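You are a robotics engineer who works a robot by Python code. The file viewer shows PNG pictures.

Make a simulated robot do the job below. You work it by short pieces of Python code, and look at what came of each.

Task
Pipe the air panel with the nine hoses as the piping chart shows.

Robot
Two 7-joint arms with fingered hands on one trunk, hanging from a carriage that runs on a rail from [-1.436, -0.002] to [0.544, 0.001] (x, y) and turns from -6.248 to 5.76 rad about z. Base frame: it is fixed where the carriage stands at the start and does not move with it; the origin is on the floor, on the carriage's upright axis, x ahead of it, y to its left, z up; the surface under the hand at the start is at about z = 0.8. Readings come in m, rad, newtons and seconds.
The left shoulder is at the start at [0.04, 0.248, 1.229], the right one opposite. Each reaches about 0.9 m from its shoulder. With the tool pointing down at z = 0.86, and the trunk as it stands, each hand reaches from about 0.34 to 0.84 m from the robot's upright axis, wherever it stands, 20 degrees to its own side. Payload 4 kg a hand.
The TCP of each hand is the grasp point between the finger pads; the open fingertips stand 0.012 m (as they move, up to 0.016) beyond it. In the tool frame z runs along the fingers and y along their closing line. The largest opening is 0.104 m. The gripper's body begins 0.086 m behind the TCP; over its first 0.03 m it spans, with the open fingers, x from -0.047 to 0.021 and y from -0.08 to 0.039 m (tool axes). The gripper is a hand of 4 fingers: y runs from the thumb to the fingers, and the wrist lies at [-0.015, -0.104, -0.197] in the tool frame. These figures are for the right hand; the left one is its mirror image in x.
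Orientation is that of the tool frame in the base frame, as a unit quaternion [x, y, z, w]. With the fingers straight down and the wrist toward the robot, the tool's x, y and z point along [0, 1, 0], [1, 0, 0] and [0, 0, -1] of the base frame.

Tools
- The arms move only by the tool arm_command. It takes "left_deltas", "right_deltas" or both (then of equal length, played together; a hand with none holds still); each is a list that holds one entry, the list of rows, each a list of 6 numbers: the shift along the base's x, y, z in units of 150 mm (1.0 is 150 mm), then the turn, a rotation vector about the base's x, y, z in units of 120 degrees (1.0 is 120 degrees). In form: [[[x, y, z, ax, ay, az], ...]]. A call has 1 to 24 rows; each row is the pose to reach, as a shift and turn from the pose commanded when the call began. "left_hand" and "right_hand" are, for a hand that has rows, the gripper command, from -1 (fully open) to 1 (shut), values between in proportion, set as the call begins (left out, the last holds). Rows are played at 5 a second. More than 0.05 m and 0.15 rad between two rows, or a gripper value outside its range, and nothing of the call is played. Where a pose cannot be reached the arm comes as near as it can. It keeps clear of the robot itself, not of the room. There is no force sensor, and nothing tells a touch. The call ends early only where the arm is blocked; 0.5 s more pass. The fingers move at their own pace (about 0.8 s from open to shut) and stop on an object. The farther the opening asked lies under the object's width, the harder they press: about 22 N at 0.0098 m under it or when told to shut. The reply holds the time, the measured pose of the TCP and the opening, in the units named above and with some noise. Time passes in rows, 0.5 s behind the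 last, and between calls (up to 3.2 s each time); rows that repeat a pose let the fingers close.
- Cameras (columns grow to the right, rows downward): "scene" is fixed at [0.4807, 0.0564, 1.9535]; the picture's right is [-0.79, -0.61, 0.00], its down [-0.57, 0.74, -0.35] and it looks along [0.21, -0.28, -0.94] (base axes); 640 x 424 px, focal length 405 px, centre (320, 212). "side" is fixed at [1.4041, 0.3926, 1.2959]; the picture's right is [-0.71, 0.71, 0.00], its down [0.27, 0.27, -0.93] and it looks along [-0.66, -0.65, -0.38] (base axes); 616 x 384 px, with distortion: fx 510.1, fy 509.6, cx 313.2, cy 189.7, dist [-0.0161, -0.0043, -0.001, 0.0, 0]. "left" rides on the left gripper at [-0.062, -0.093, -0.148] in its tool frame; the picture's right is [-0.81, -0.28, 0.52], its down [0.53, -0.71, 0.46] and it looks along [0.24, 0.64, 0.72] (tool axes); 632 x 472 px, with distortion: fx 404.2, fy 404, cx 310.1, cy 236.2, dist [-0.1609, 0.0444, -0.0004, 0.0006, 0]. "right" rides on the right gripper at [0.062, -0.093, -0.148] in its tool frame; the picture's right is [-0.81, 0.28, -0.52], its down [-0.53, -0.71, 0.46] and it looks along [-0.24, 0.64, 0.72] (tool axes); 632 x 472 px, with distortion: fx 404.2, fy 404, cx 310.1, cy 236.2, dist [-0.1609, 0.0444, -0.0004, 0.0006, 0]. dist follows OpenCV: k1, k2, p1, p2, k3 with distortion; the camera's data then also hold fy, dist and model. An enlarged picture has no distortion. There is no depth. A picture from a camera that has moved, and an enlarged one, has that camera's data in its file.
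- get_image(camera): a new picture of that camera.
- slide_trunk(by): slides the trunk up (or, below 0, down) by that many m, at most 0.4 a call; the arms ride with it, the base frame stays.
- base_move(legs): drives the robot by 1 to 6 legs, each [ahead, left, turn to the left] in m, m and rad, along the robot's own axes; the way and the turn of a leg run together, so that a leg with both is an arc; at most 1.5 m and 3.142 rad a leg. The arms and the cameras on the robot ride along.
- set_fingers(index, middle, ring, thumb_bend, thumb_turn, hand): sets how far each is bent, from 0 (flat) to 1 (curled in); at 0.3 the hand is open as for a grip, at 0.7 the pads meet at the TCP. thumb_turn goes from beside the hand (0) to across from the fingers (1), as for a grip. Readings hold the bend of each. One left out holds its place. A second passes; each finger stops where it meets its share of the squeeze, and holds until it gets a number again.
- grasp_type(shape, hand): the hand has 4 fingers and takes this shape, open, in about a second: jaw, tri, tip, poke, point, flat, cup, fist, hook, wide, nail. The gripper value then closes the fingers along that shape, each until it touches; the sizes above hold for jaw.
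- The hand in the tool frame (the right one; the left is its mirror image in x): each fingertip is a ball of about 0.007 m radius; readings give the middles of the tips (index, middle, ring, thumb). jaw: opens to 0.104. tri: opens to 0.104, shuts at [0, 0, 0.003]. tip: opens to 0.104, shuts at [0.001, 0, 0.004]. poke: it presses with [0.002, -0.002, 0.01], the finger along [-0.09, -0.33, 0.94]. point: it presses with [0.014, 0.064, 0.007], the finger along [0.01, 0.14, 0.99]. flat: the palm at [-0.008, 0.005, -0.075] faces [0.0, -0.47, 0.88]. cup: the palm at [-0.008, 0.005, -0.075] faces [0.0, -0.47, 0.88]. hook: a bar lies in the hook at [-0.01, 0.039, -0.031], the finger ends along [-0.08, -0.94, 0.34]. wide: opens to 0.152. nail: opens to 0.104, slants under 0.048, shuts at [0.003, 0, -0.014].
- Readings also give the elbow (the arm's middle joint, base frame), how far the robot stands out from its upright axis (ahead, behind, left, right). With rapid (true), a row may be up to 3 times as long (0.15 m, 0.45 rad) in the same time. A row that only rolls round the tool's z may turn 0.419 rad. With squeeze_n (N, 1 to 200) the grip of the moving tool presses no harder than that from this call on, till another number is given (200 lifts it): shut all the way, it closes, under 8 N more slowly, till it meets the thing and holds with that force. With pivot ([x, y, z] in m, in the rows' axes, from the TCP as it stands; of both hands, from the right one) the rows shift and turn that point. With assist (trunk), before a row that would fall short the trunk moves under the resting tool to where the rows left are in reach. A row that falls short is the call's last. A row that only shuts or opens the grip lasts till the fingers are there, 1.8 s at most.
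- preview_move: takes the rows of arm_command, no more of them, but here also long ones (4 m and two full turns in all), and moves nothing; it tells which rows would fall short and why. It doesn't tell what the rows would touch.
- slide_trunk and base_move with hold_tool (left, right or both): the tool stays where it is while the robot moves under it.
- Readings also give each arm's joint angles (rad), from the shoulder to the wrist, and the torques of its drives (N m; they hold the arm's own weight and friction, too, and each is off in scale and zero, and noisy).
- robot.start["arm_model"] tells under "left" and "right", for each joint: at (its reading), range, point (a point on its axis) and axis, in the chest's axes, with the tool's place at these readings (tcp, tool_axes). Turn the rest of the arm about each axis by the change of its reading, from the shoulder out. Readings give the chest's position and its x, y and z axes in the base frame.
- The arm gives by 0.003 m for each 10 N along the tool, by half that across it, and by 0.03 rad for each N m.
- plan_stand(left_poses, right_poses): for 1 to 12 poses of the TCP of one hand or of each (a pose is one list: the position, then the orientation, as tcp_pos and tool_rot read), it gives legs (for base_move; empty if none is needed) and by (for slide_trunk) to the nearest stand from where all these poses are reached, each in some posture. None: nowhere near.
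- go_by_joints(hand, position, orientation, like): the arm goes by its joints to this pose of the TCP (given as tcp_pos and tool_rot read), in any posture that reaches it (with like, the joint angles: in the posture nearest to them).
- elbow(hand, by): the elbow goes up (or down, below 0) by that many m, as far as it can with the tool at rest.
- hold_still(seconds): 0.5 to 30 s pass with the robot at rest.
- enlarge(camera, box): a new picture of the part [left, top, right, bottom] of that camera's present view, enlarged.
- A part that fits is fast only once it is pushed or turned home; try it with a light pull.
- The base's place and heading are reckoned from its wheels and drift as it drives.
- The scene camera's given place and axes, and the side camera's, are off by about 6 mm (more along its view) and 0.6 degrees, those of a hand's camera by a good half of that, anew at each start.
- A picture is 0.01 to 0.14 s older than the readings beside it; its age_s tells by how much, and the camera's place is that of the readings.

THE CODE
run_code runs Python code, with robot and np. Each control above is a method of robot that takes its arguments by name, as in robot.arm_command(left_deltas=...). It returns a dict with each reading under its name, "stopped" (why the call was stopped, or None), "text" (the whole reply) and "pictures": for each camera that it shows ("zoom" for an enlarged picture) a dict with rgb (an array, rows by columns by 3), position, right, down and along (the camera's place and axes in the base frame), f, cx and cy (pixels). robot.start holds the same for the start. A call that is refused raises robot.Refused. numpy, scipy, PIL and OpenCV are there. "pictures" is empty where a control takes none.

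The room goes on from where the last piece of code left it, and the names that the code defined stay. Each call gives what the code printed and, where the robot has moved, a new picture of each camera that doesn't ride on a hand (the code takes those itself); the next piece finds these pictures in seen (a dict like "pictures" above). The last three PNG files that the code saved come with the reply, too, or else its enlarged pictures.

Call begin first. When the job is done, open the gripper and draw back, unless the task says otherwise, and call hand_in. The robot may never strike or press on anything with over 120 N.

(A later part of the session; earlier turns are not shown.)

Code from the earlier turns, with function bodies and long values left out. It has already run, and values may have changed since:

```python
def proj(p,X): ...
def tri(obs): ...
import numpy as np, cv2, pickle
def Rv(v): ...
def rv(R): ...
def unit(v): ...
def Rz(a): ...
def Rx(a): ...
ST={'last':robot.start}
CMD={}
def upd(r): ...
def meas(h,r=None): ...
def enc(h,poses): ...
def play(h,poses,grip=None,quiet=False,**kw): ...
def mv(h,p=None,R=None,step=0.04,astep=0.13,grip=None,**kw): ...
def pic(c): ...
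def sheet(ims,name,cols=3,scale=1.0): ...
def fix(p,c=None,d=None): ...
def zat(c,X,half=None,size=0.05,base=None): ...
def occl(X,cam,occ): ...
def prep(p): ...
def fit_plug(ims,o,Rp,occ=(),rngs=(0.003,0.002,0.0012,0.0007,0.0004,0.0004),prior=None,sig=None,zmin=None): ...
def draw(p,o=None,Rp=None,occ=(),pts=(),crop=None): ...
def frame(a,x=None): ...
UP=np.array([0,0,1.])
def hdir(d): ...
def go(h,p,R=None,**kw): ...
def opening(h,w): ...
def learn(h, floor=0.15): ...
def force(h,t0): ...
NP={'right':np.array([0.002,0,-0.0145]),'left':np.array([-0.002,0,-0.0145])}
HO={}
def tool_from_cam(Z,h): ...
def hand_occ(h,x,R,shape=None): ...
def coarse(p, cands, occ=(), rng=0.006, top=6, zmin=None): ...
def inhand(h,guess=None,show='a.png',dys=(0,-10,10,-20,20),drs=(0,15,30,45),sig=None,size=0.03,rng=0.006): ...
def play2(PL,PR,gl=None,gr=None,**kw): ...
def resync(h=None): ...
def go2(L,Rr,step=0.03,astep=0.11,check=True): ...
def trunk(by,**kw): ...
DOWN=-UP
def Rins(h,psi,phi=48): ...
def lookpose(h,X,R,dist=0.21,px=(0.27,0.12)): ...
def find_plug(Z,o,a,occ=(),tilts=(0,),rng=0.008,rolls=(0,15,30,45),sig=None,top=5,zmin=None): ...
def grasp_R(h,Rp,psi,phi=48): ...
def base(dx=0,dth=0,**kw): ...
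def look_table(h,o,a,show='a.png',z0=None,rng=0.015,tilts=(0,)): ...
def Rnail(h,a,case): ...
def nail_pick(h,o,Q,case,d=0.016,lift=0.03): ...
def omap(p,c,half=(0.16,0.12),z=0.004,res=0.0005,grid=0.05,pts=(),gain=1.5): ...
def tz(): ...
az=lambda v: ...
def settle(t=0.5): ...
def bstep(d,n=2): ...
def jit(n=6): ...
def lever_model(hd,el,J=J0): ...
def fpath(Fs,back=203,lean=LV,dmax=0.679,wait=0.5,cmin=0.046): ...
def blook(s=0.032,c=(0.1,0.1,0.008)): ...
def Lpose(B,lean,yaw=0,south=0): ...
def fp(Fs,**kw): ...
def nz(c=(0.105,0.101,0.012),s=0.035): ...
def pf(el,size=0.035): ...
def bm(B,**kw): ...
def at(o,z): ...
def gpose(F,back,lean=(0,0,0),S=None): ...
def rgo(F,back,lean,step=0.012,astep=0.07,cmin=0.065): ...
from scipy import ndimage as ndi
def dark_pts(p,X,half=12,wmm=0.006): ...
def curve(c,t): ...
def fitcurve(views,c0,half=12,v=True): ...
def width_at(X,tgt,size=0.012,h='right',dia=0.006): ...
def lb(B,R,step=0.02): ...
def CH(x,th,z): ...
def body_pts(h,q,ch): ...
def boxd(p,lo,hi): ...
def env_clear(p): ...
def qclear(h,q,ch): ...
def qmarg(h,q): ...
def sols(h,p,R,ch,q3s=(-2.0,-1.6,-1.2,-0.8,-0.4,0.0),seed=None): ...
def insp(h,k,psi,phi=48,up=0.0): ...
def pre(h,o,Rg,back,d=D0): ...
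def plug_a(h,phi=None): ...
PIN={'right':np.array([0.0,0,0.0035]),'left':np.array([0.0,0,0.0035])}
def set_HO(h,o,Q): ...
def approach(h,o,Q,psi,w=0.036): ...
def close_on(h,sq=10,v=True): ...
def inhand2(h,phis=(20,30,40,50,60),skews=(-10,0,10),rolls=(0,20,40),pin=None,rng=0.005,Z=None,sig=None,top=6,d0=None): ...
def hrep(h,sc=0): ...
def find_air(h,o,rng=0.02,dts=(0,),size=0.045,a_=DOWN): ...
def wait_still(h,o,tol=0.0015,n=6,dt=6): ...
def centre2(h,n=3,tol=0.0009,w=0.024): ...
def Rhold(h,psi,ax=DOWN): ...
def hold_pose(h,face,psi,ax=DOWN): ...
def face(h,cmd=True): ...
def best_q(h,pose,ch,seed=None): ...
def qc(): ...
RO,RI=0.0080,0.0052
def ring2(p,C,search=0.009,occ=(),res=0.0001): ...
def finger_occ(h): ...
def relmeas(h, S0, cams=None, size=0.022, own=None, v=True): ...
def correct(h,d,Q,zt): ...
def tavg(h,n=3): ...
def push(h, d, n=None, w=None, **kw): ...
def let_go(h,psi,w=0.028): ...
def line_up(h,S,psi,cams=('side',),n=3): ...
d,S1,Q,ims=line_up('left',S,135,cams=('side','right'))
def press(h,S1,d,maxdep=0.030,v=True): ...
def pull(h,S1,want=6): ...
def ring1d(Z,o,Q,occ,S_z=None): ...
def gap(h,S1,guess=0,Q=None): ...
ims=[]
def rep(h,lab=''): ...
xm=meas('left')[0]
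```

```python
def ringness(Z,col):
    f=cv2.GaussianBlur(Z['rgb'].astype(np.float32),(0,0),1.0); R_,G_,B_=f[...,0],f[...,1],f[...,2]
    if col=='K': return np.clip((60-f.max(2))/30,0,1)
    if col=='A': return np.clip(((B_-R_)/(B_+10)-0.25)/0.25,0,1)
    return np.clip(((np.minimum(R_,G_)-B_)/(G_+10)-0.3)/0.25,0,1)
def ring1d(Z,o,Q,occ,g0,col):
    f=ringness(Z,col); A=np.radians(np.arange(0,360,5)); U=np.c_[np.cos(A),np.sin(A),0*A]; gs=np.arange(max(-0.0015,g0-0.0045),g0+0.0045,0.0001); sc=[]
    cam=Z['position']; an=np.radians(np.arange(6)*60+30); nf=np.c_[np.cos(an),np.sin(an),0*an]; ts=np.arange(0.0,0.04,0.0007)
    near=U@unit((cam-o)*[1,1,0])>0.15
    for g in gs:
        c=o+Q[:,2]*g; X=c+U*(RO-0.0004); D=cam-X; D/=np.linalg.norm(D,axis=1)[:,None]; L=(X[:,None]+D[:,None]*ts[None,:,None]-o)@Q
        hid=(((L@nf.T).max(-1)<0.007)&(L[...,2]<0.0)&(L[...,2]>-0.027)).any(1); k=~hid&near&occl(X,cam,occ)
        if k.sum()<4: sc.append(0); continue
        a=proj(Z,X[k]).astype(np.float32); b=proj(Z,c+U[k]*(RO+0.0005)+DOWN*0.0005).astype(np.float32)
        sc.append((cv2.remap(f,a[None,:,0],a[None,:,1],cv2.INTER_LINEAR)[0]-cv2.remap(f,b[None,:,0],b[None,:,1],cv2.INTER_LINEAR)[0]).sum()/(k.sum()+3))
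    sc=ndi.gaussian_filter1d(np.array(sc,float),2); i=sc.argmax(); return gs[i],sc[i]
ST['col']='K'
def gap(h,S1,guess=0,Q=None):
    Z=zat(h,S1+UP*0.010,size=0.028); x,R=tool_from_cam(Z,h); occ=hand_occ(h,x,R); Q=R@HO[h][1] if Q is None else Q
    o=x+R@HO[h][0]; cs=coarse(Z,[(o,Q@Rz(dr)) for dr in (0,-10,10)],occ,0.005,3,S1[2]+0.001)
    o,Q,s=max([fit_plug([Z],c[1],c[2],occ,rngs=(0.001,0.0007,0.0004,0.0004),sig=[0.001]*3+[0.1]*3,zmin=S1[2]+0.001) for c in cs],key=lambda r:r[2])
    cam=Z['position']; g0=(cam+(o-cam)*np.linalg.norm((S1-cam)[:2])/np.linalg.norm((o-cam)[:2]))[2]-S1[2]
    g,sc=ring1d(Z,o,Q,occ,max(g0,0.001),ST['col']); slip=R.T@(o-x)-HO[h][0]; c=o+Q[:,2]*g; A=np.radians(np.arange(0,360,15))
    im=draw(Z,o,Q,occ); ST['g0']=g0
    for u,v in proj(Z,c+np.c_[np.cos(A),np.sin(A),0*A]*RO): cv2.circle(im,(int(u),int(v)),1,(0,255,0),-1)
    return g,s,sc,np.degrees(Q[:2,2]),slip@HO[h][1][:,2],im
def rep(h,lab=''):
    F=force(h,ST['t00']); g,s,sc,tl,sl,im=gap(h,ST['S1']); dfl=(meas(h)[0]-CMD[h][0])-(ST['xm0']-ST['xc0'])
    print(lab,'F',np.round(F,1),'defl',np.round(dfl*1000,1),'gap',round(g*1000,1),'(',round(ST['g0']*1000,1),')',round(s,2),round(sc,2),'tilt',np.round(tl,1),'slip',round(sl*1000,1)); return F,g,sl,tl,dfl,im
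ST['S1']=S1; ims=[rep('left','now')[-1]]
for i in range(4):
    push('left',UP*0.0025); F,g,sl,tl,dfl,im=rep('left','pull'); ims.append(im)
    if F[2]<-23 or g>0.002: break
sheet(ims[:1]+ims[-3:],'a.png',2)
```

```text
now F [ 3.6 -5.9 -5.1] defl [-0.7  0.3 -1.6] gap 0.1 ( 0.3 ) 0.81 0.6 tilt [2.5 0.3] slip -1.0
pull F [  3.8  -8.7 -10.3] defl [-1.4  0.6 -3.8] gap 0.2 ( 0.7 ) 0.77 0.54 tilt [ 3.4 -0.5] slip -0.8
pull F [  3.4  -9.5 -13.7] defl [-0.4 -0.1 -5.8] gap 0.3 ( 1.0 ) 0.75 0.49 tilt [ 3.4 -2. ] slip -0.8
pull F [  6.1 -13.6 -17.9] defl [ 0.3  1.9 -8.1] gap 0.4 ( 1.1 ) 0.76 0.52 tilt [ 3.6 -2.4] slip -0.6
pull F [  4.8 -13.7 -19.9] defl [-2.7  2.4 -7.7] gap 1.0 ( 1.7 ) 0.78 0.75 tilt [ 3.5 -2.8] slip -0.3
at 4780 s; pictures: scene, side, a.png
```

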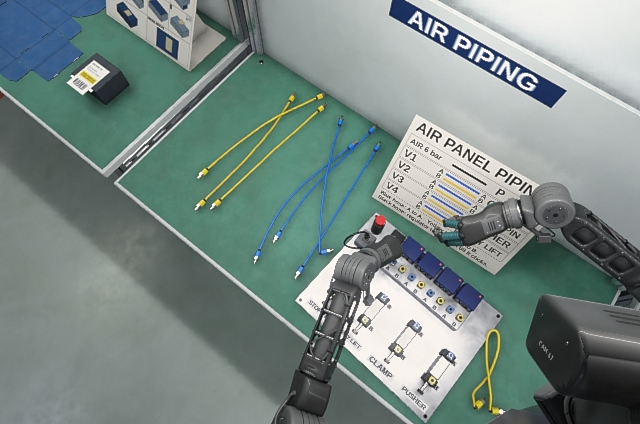

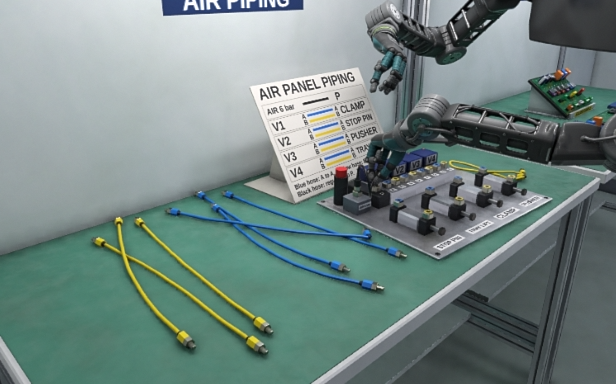

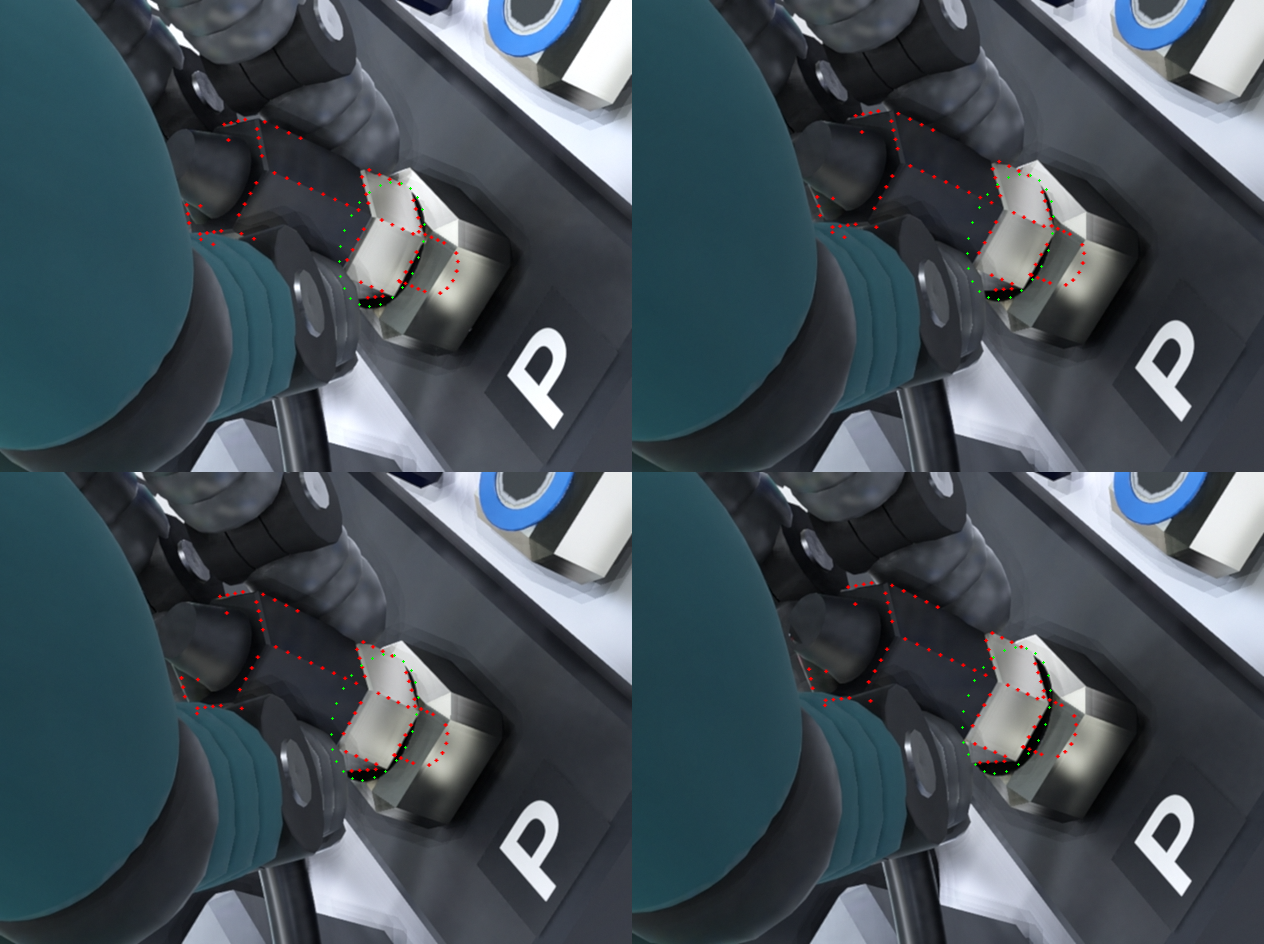

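```python
xm=meas('left')[0]; push('left',xm+ST['xc0']-ST['xm0']-CMD['left'][0]+DOWN*0.003,n=6); ims=[]
for i in range(4):
    e=(meas('left')[0]-ST['xm0'])*[1,1,0]; push('left',DOWN*0.003-0.5*e); F,g,sl,tl,dfl,im=rep('left','push')
    if g<0.0005 and F[2]>26: break
ims.append(im)
xm=meas('left')[0]; push('left',xm+ST['xc0']-ST['xm0']-CMD['left'][0]+UP*0.004,n=6); F,g,sl,tl,dfl,im=rep('left','light pull'); ims.append(im)
def let_go(h,psi,w=0.028,unload=0.003):
    push(h,[0,0,-unload],n=2)
    r=upd(robot.arm_command(**{h+'_deltas':[enc(h,[CMD[h]]*4)],h+'_hand':opening(h,w)})); settle(0.5); resync(h); x,R=CMD[h]
    mv(h,x+hdir(psi)*0.012+UP*0.008,step=0.005); mv(h,x+hdir(psi)*0.04+UP*0.04,step=0.01); learn(h)
if g<0.0007:
    let_go('left',135); x,R=CMD['left']; mv('left',x+UP*0.04+hdir(100)*0.03,step=0.015); settle(1)
    ims+= [zat('side',S1+UP*0.02+[0.03,0,0],size=0.05)['rgb'],zat('left',S1+UP*0.02+[0.02,0,0],size=0.06)['rgb']]
sheet(ims,'a.png',2)
```

```text
push F [-0.   2.8 11.9] defl [ 1.9 -0.4  4. ] gap 1.4 ( 2.7 ) 0.83 0.77 tilt [ 3.9 -0.6] slip -1.1
push F [-1.7  7.5 16.5] defl [ 1.4 -1.8  6. ] gap 0.5 ( 1.6 ) 0.82 0.8 tilt [2.8 1.4] slip -0.5
push F [-1.1  7.5 19.1] defl [ 0.3 -2.1  7.3] gap 0.2 ( 2.0 ) 0.84 0.68 tilt [2.3 0.7] slip -2.0
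push F [-4.7 13.3 27.6] defl [-0.5 -2.  10. ] gap 0.0 ( -0.0 ) 0.79 0.63 tilt [0.8 2. ] slip -1.6
light pull F [ 3.3 -5.2 -5.5] defl [ 0.5  0.8 -3.7] gap -1.5 ( -0.8 ) 0.84 0.6 tilt [2.3 3. ] slip -0.4
at 4794 s; pictures: scene, side, a.png
```

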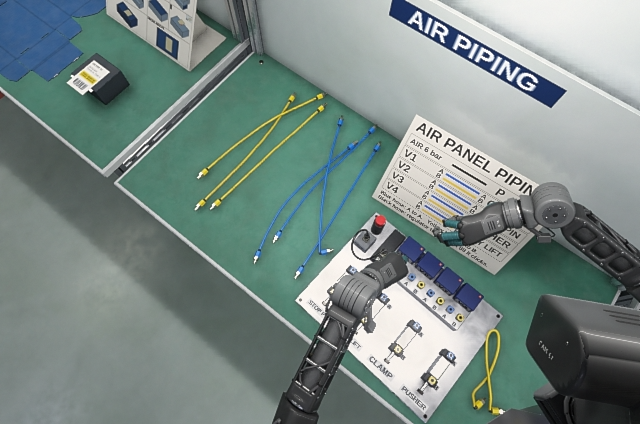

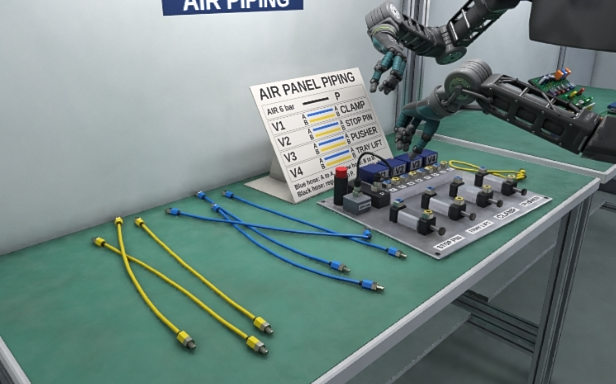

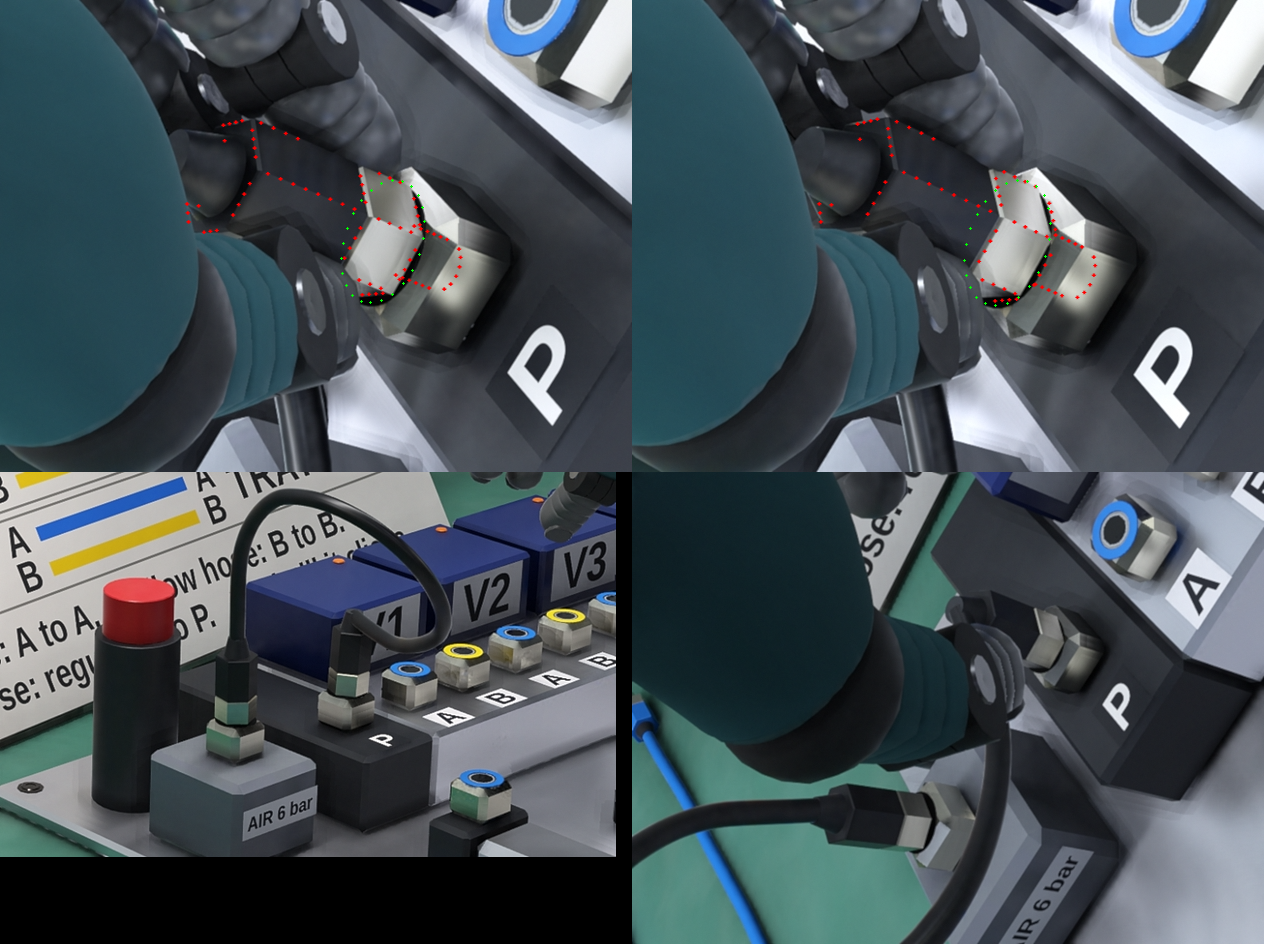

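```python
def rob(ahead,left,z):
    x,y,th=ST['last']['robot x, y, heading']; return np.array([x+ahead*np.cos(th)-left*np.sin(th),y+ahead*np.sin(th)+left*np.cos(th),z])
def hd(): return np.degrees(ST['last']['robot x, y, heading'][2])
def stance(x=None,th=None,z=None):
    if z is not None and z>tz()+0.004: trunk(z-tz())
    dx=0 if x is None else x-ST['last']['robot x, y, heading'][0]; dth=0 if th is None else th-hd()
    if dth>1: base(dth=dth); dth=0
    if abs(dx)>0.01 or abs(dth)>1: base(dx=dx if abs(dx)>0.01 else 0,dth=dth if abs(dth)>1 else 0)
    if z is not None and z<tz()-0.004: trunk(z-tz())
    print('stance',ST['last']['robot x, y, heading'],tz(),qc())
r=go2((rob(0.50,0.10,1.08),Rins('left',hd()+170,35)),(rob(0.56,-0.16,1.10),Rins('right',hd()+185,40)),step=0.03); print(r['left_joint angles'],r['right_joint angles'],qc())
stance(0.24,-14,1.36)
upd(robot.grasp_type(shape='nail',hand='left'))
Rn=Rnail('left',hdir(90),'A'); p=lookpose('left',np.array([0.73,-0.17,0.8]),Rn,0.33,px=(0.3,0.0)); print(p)
r=go('left',p,Rn,step=0.03,grip=0.5); settle(0.5); print(r['left_joint angles'])
zl=fix(pic('left')); m=omap(zl,(0.74,-0.17),(0.14,0.14),z=0.804,res=0.0005,grid=0.05,gain=1.1)
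sheet([zl['rgb'],m],'a.png',2)
```

```text
[0.546, 0.749, -0.595, 2.108, 1.194, -1.15, -1.08] [0.52, 0.719, -0.426, 1.995, 1.194, -1.175, -1.206] [0.301, 0.081]
stance [0.2377, -0.0012, -0.246] 1.3575 [0.375, 0.076]
[ 0.6471 -0.1073  0.9312]
[0.113, 0.063, -0.846, 1.892, -0.443, -1.6, 1.019]
at 4808 s; pictures: scene, side, a.png
```

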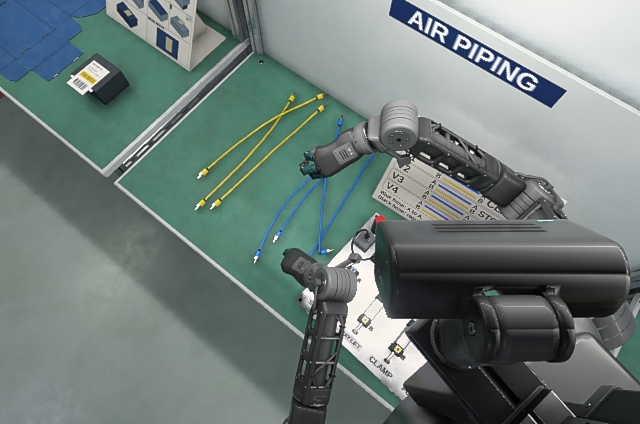

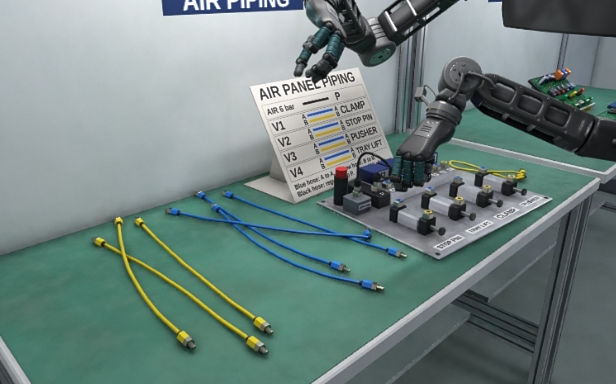

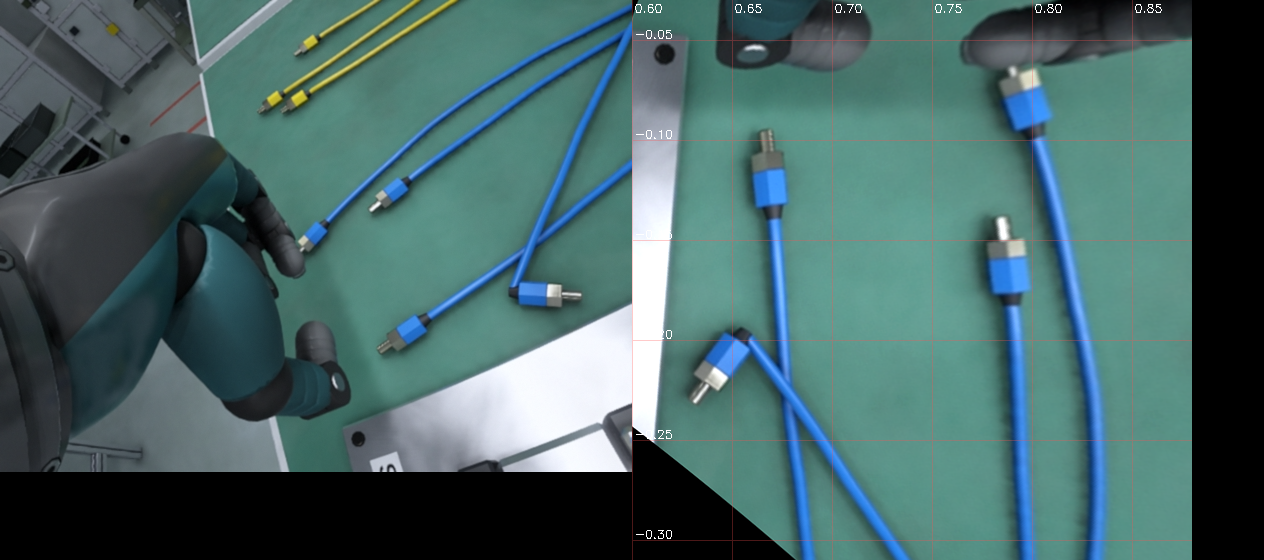

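```python
o=np.array([0.637,-0.222,0.806]); a=hdir(235)
Rn=Rnail('left',a,'B'); p=lookpose('left',o-a*0.01,Rn,0.23,px=(0.3,0.0)); print(p,p+Rn@[-0.062,-0.093,-0.148])
Rn=Rnail('left',a,'B'); x,R=CMD['left']
go('left',np.array([0.66,-0.19,0.92]),Rn,step=0.02,grip=opening('left',0.026)); print(ST['last']['left_joint angles'])
go('left',o-a*0.016-Rn@NP['left']+UP*0.04,Rn,step=0.012); learn('left'); settle(0.6); learn('left')
o1,Q,s,im=look_table('left',o,a,show=None,z0=0.806)
sheet([im,pic('left')['rgb']],'a.png',2); print(ST['last']['left_fingertips'],ST['last']['left_opening'])
```

```text
[ 0.6546 -0.1456  0.8528] [ 0.5429 -0.143   1.0008]
[0.351, 0.108, -0.96, 1.712, -0.026, -1.299, 0.646]
plug [ 0.6353 -0.2189  0.8058] moved [-1.7  3.1 -0.2] axis [-0.56 -0.82 -0.11] corner tilt -1 score 0.73
[[-0.0016, 0.0215, -0.0141], [0.0094, -0.0036, -0.0469], [0.0249, -0.0085, -0.0549], [-0.0024, -0.0217, -0.0147]] 0.0281
at 4812 s; pictures: scene, side, a.png
```

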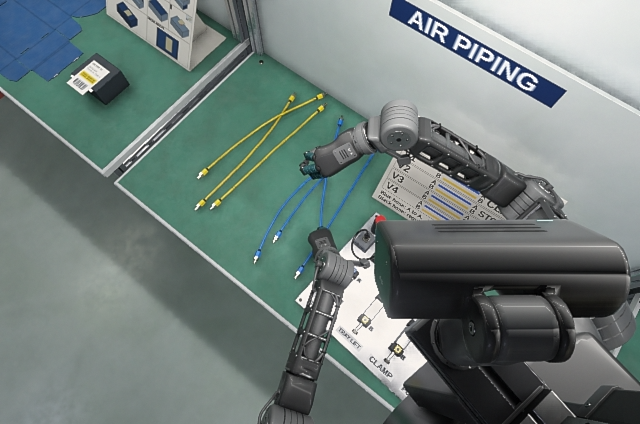

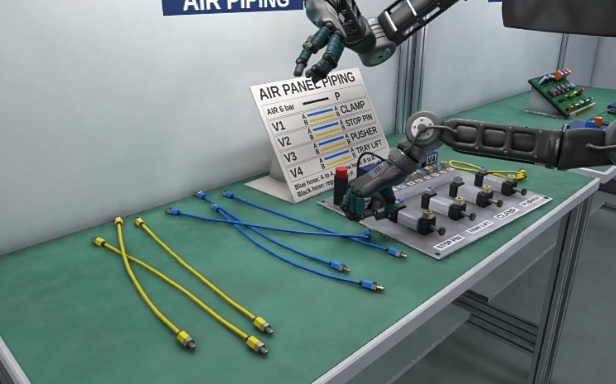

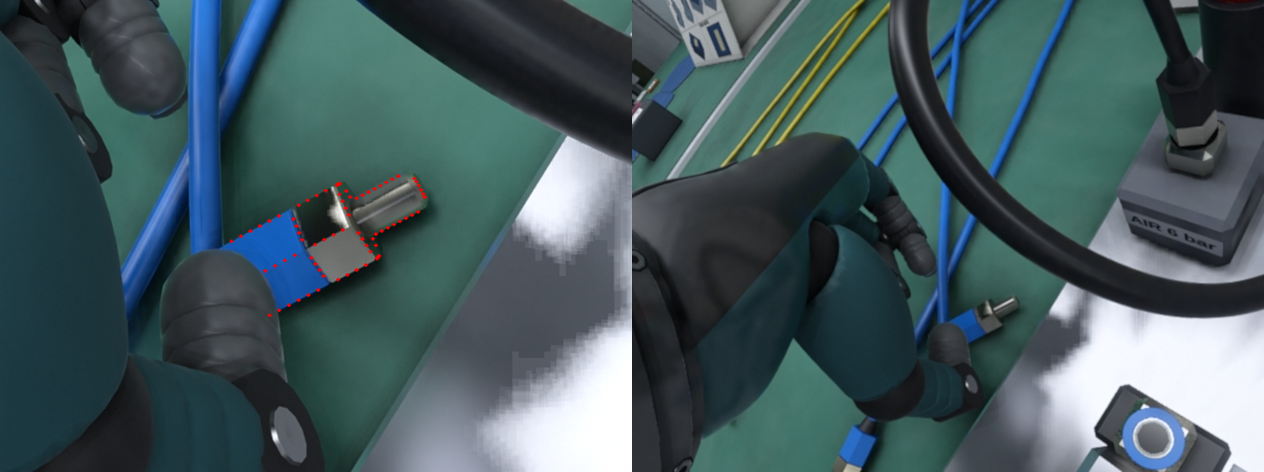

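```python
Qf=frame(unit(Q[:,2]*[1,1,0]),Q[:,0]); of=o1.copy(); of[2]=0.806
play('left',[CMD['left']]*3,grip=opening('left',0.022))
nail_pick('left',of,Qf,'B',d=0.0125,lift=0.03)
im=inhand('left',None,None,dys=(0,),drs=(0,15,30,45))
sheet([im,zat('side',(0.68,-0.25,0.85),size=0.1)['rgb']],'a.png',2); print(ST['last']['left_fingertips'])
```

```text
nail pick F [-12.2  15.6  30.6] opening 0.0096 0.0071
left pinch pt [ 3.1 -2.2 -6.2] phi 90.9 skew -5.3 roll(30=flat) 1 score 0.75
[[-0.0037, 0.0096, -0.0127], [0.0079, -0.001, -0.0592], [0.0244, -0.0045, -0.0651], [-0.0026, -0.0145, -0.0155]]
at 4820 s; pictures: scene, side, a.png
```

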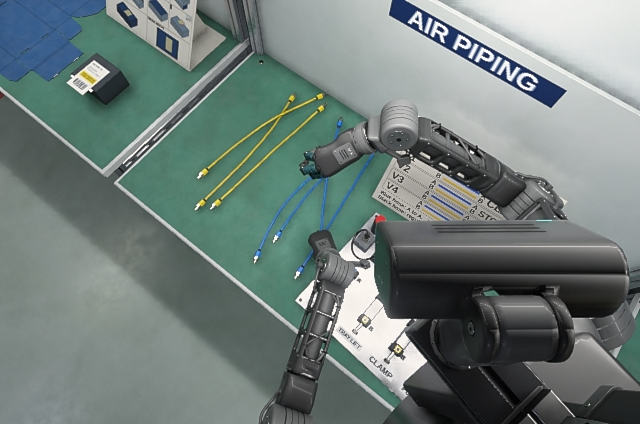

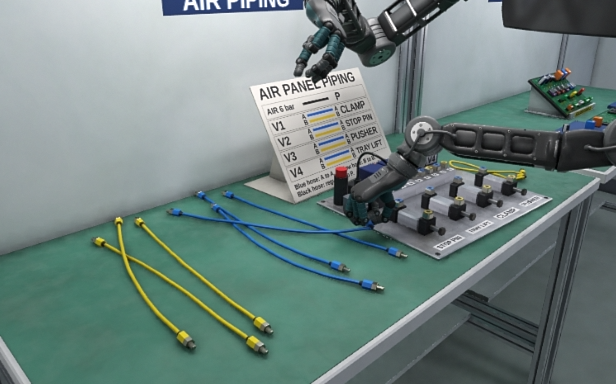

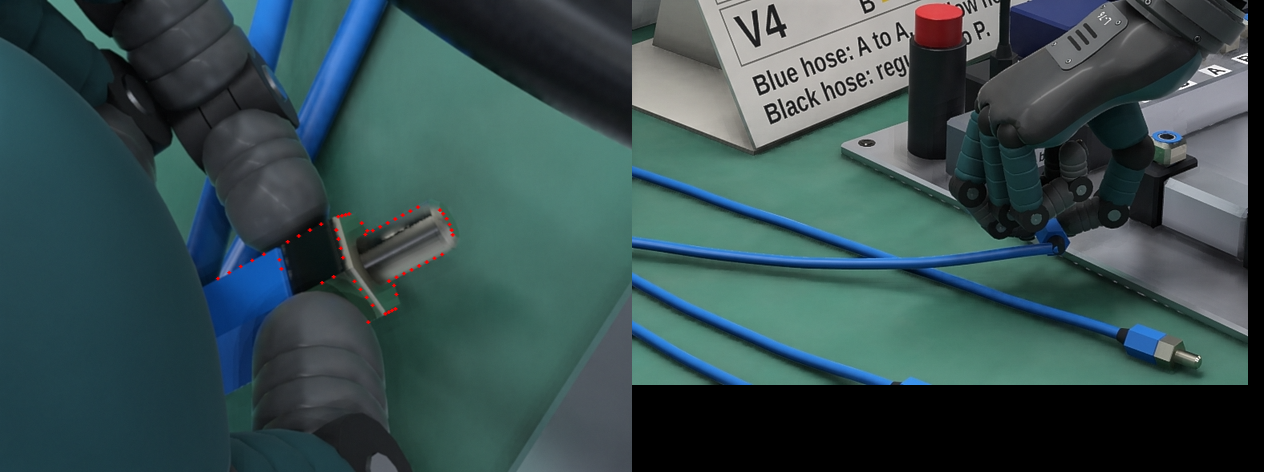

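```python
r=go('right',np.array([0.63,-0.35,1.14]),step=0.03); print(qc())
x,R=CMD['left']
r=go('left',np.array([0.69,-0.22,0.93]),step=0.012)
im0=inhand('left',None,None,dys=(0,-15,15,-30,30),drs=(0,20,40))
r=go('left',np.array([0.80,-0.27,1.08]),step=0.015); print(r['left_joint angles'],r['left_opening'])
im1=inhand('left',None,None,dys=(0,-15,15,-30,30),drs=(0,20,40))
sheet([im0,im1],'a.png',2)
```

```text
[0.065, 0.069]
left pinch pt [ 3.5 -3.2 -7.2] phi 85.7 skew -2.8 roll(30=flat) 1 score 0.86
[1.047, -0.024, -1.077, 1.255, 0.482, -1.323, 0.705] 0.0066
left pinch pt [ 3.2 -3.6 -7.7] phi 84.8 skew -1.8 roll(30=flat) 1 score 0.84
at 4828 s; pictures: scene, side, a.png
```

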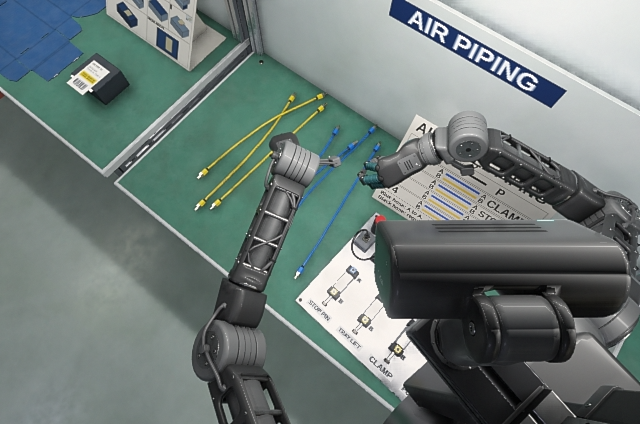

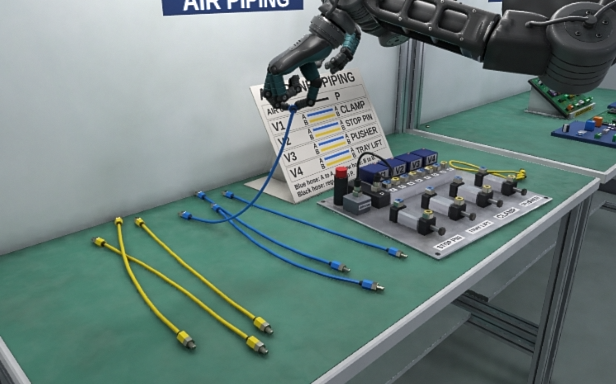

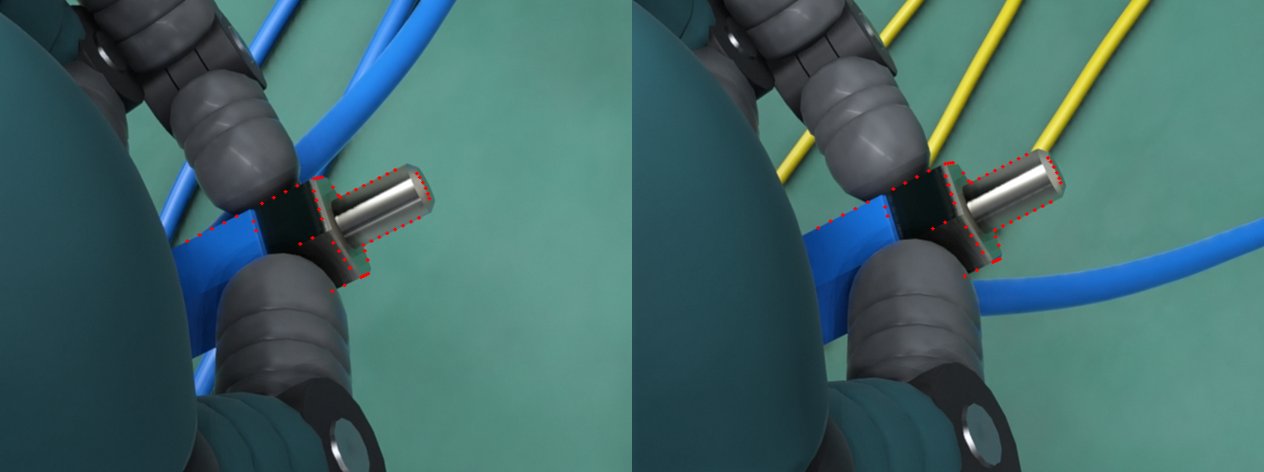

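```python
stance(0.30,-14,1.45)
x,R=CMD['left']; R2=R@Rx(-35)
r=go('left',np.array([0.87,-0.32,1.27]),R2,step=0.012,astep=0.06); print(r['left_joint angles'],qc())
r=go('left',np.array([0.87,-0.30,1.31]),step=0.006); settle(1)
r=go('left',np.array([0.86,-0.26,1.365]),step=0.005); settle(4); print(r['left_joint angles'],qc(),r['left_opening'])
zs=zat('side',(0.87,-0.25,0.92),size=0.12)
sheet([zs['rgb'],pic('right')['rgb']],'a.png',2)
```

```text
stance [0.2944, 0.002, -0.243] 1.4495 [0.36, 0.071]
[1.012, 0.028, -1.159, 1.503, -0.056, -1.086, 1.028] [0.35, 0.071]
[1.087, 0.154, -1.038, 1.759, 0.124, -1.269, 0.904] [0.41, 0.071] 0.0069
at 4847 s; pictures: scene, side, a.png
```

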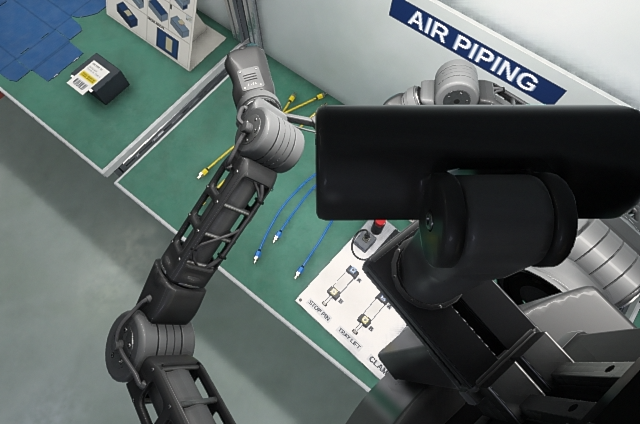

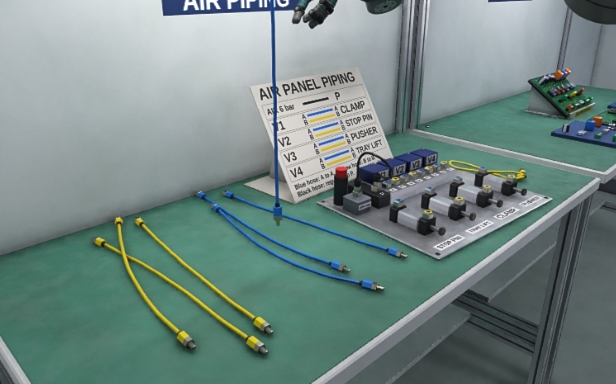

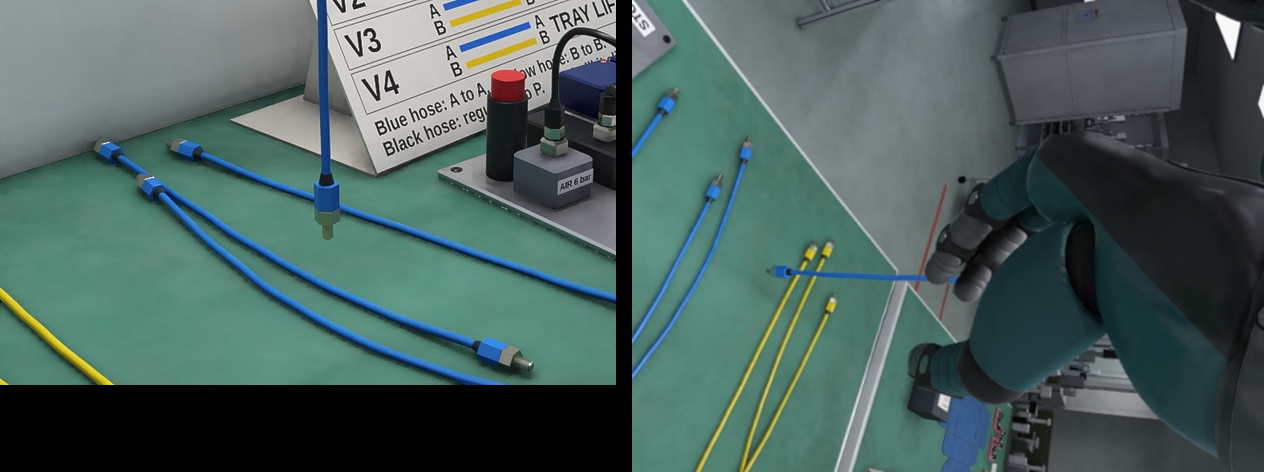

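```python
D0=0.0165; PHI=52
def take(h,o,psi,via=None,close=True):
    Rg=Rins(h,psi,PHI); p=pre(h,o,Rg,0.06)
    if via is not None:
        r=go(h,p+np.array(via),Rg,step=0.03,grip=opening(h,0.05))
        if r is None or r['bad']: raise RuntimeError('via')
    r=go(h,p,Rg,step=0.02,grip=opening(h,0.05))
    if r is None or r['bad']: raise RuntimeError('pre')
    learn(h); settle(1); learn(h); print(r[h+'_joint angles'],qc())
    o,Q,s,im=find_air(h,o,rng=0.022,dts=(-0.012,0,0.012))
    if s<0.5: return False,[im,pic(h)['rgb']]
    for i in range(5):
        os_=[]
        for k in range(4):
            Z=zat(h,o+UP*0.01,size=0.04); x,R=tool_from_cam(Z,h); occ=hand_occ(h,x,R); o_,Q_,s_=find_plug(Z,o,Q[:,2],occ,rng=0.018,rolls=(0,15,30,45),top=2)[:3]
            if s_>0.5: os_.append(o_); Q=Q_
            if k<3: settle(0.5+0.13*k)
        if len(os_)>=3:
            o=(np.max(os_,axis=0)+np.min(os_,axis=0))/2; sp=np.ptp(np.array(os_),axis=0); print('spread',np.round(sp*1000,1))
            if sp.max()<0.005: break
        settle(10)
    Rg=grasp_R(h,Q,psi,PHI); print('psi',round(az(-Rg[:,2])%360),'o',np.round(o,4),np.round(Q[:,2],2))
    mv(h,pre(h,o,Rg,0.03),Rg,step=0.012,astep=0.08); mv(h,pre(h,o,Rg,0.0),step=0.006,grip=opening(h,0.04))
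    play(h,[CMD[h]]*4,grip=opening(h,0.022)); settle(1.5)
    ims=[inhand2(h,phis=(PHI,),skews=(0,),rolls=(0,15,45),rng=0.009,top=3)]
    for i in range(4):
        ot,Rt=HO[h]; d=ot-Rt[:,2]*D0-PIN[h]
        if np.linalg.norm(d*[1,0.4,1])<0.0011: break
        mv(h,CMD[h][0]+CMD[h][1]@d,step=0.003); settle(1.0)
        ims.append(inhand2(h,phis=(PHI,),skews=(0,),rolls=(0,15,45),rng=0.006,top=3))
    ot,Rt=HO[h]; d=ot-Rt[:,2]*D0-PIN[h]
    if np.linalg.norm(d*[1,0.4,1])>0.0016 or not close: return False,ims[-2:]
    close_on(h,12,v=False); ims.append(inhand2(h,phis=(30,38,46),skews=(-8,0),rolls=(0,20,40)))
    return True,ims[-2:]
def joint_of(h):
    x,R=CMD[h]; return x+R@(HO[h][0]-HO[h][1][:,2]*0.033)
J=joint_of('left'); o,e=tri([(zs,327,222),(fix(pic('right'),'right'),140,272)]); print(J,o,e,J[2]-o[2])
ok,ims=take('right',o,182,via=[-0.03,-0.03,0.08]); print(ok)
sheet(ims,'a.png',2)
```

```text
[ 0.865  -0.239   1.3708] [ 0.8647 -0.2405  0.9014] [0.0016, 0.0016] 0.46947172496072875
[0.197, 0.442, -0.51, 1.452, 1.412, -0.703, -2.271] [0.41, 0.1]
air [ 0.8652 -0.2366  0.9027] moved [0.5 3.9 1.4] [ 0.03  0.02 -1.  ] score 0.76 corner az 10
spread [0.1 0.1 0. ]
psi 191 o [ 0.8652 -0.2366  0.9027] [ 0.03  0.02 -1.  ]
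right pinch pt [-1.8 -5.9  1. ] tip [21.7 -6.7 17.2] phi 55.4 skew -1.6 roll(30=flat) 43 score 0.8
right pinch pt [-0.1 -0.1  2.9] tip [23.6 -1.3 18.7] phi 56.4 skew -2.5 roll(30=flat) 3 score 0.84
opening 0.0114 [[0.0077, 0.0105, 0.0027], [-0.0092, 0.0119, 0.0023], [-0.0252, -0.0034, -0.0655], [0.0005, -0.0095, 0.0018]]
right pinch pt [-2.1 -2.2  5.5] tip [18.2 -2.2 25.4] phi 45.5 skew 0.1 roll(30=flat) 8 score 0.79
True
at 4866 s; pictures: scene, side, a.png
```

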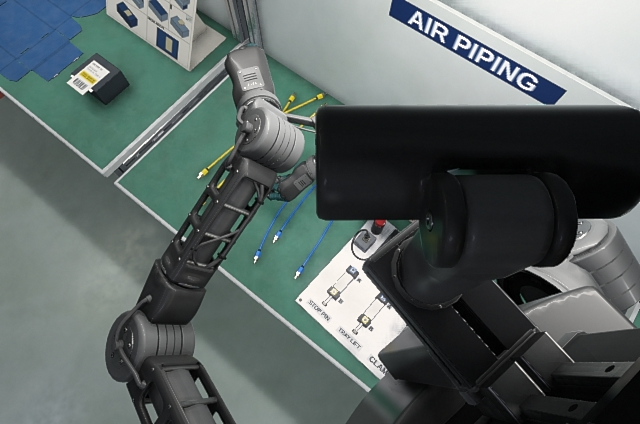

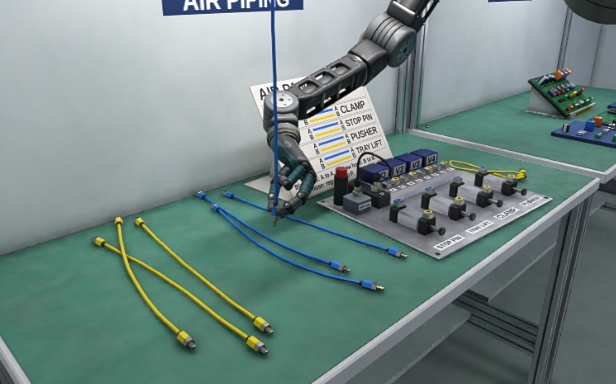

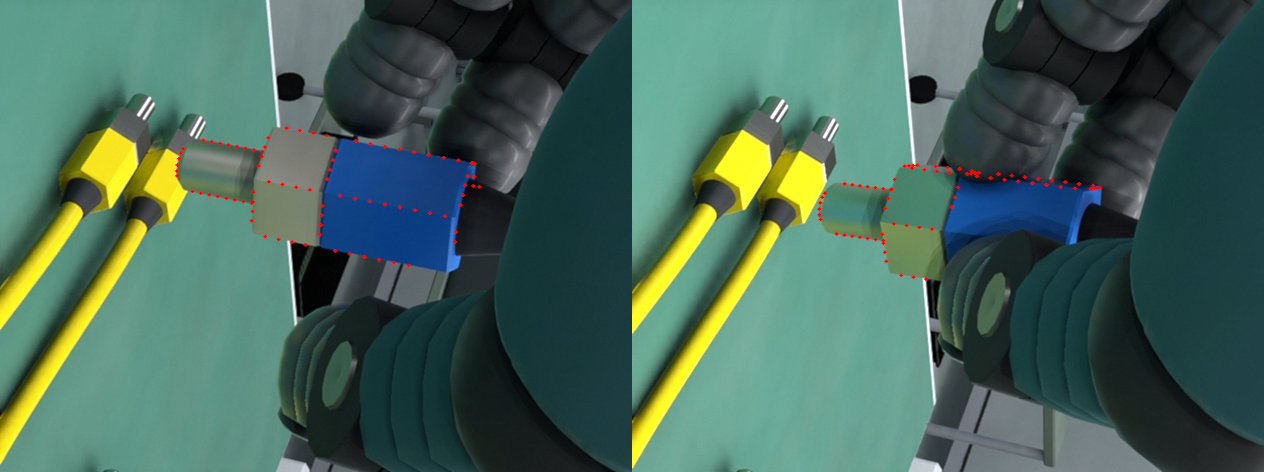

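```python
LH=0.435
def jpose(h,J,R): return np.array(J)-R@(HO[h][0]-HO[h][1][:,2]*0.033),R
def chord(th,r=0.05):
    # free joint relative to the stiff joint: an arc of radius r through th, then straight (horizontal, vertical)
    return r*(1-np.cos(th))+(LH-0.012-r*th)*np.sin(th), r*np.sin(th)+(LH-0.012-r*th)*np.cos(th)
def swap(th0,th1,JRs,azm,RL1=None,RR1=None,n=20,r=0.05):
    Ls=[];Rs=[]; RL0,RR0=CMD['left'][1],CMD['right'][1]; RL1=RL0 if RL1 is None else RL1; RR1=RR0 if RR1 is None else RR1
    JRs=np.array([joint_of('right')]+list(JRs)); h0,v0=chord(np.radians(th0),r); e0=joint_of('left')-(JRs[0]+hdir(azm)*h0+UP*v0)
    for k in np.linspace(0,1,n+1)[1:]:
        JR=np.array([np.interp(k,np.linspace(0,1,len(JRs)),JRs[:,i]) for i in range(3)]); h_,v_=chord(np.radians(th0+(th1-th0)*k),r)
        Ls.append(jpose('left',JR+hdir(azm)*h_+UP*v_+e0*max(0,1-3*k),Rv(rv(RL1@RL0.T)*k)@RL0)); Rs.append(jpose('right',JR,Rv(rv(RR1@RR0.T)*k)@RR0))
    idx=list(range(n//10-1,n,n//10)); t=robot.preview_move(left_deltas=[enc('left',[Ls[i] for i in idx])],right_deltas=[enc('right',[Rs[i] for i in idx])])['text']
    if not t.startswith('every'): print(t[:500]); return None
    r_=play2(Ls,Rs); print(r_['left_joint angles'],r_['right_joint angles'],qc()); return r_
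RLm=CMD['left'][1]@Rx(15)
r=swap(0,90,[(0.83,-0.29,1.03),(0.80,-0.32,1.12)],48,RL1=RLm,RR1=Rhold('right',178),n=30)
ims=[zat('side',(0.9,-0.2,1.12),size=0.25)['rgb']]
if r and not r['bad']:
    r=swap(90,172,[(0.82,-0.29,1.24)],48,n=30); settle(1)
    ims.append(zat('side',(0.88,-0.22,1.1),size=0.25)['rgb']); ims.append(inhand2('right',phis=(30,38,46),skews=(-8,0),rolls=(0,20,40)))
sheet(ims,'a.png',2); print(joint_of('left'),joint_of('right'))
```

```text
[0.937, 0.504, -0.93, 1.3, 0.665, -0.712, 0.354] [0.258, 0.724, -0.393, 1.824, 1.354, -0.934, -1.745] [0.434, 0.122]
[0.529, 0.047, -0.86, 1.129, -0.169, -0.593, 0.721] [0.496, 0.709, -0.417, 1.936, 1.295, -1.11, -1.456] [0.242, 0.113]
right pinch pt [-3.4 -0.9  8.4] tip [16.1 -4.8 28.7] phi 43.8 skew -8.0 roll(30=flat) 10 score 0.65
[ 0.912  -0.1878  0.9767] [ 0.8226 -0.2864  1.2387]
at 4880 s; pictures: scene, side, a.png
```

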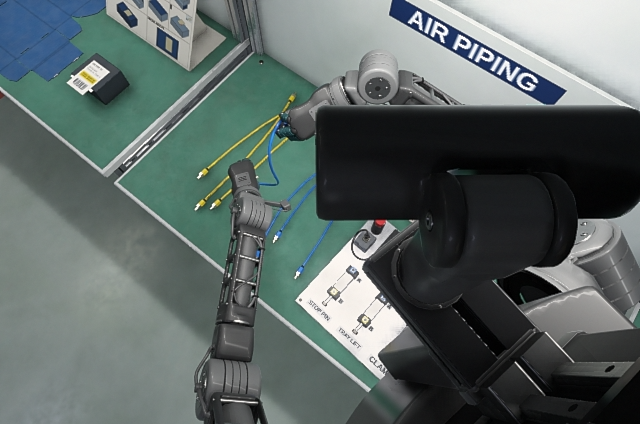

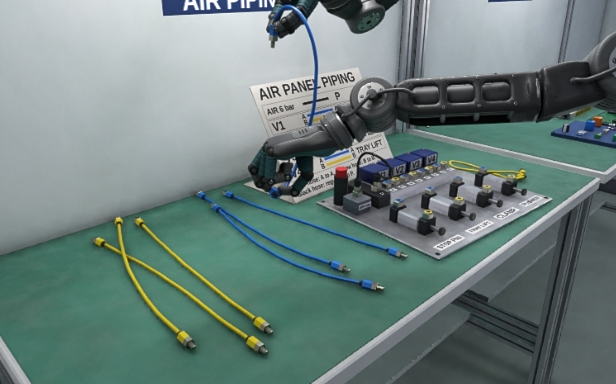

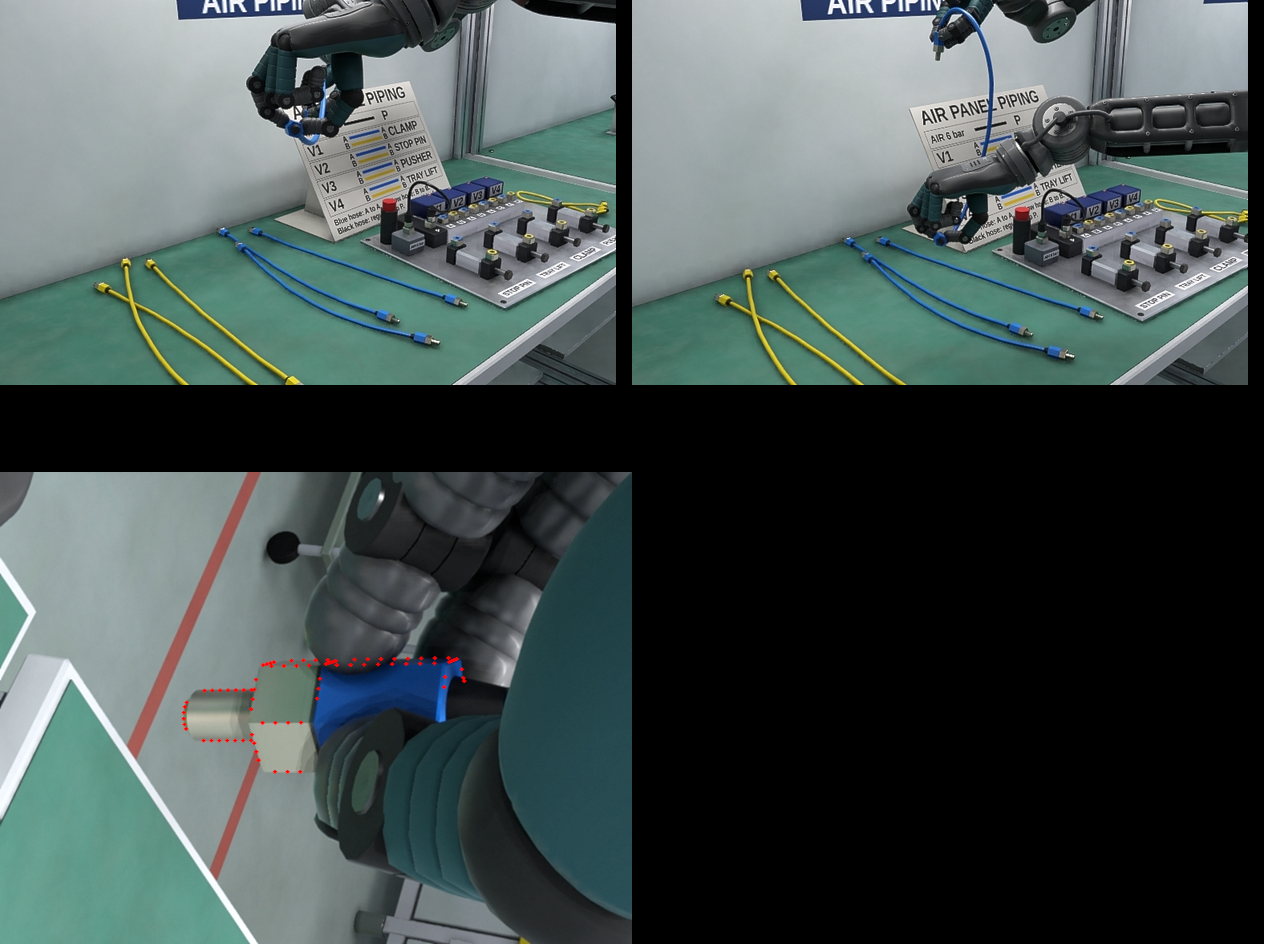

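```python
r=play('left',[CMD['left']]*5,grip=opening('left',0.04)); x,R=CMD['left']
mv('left',x+np.array([0.03,0.09,0.03]),step=0.015)
upd(robot.grasp_type(shape='tri',hand='left'))
r=go('left',np.array([0.80,-0.08,1.0]),Rins('left',150,PHI),step=0.025,grip=opening('left',0.05)); print(r['left_joint angles']); settle(4)
zs=zat('side',(0.85,-0.23,1.0),size=0.16); zl=fix(pic('left'))
sheet([zs['rgb'],zl['rgb']],'a.png',2)
```

```text
[0.944, 0.787, -1.707, 1.756, 0.03, -0.112, -0.136]
at 4892 s; pictures: scene, side, a.png
```

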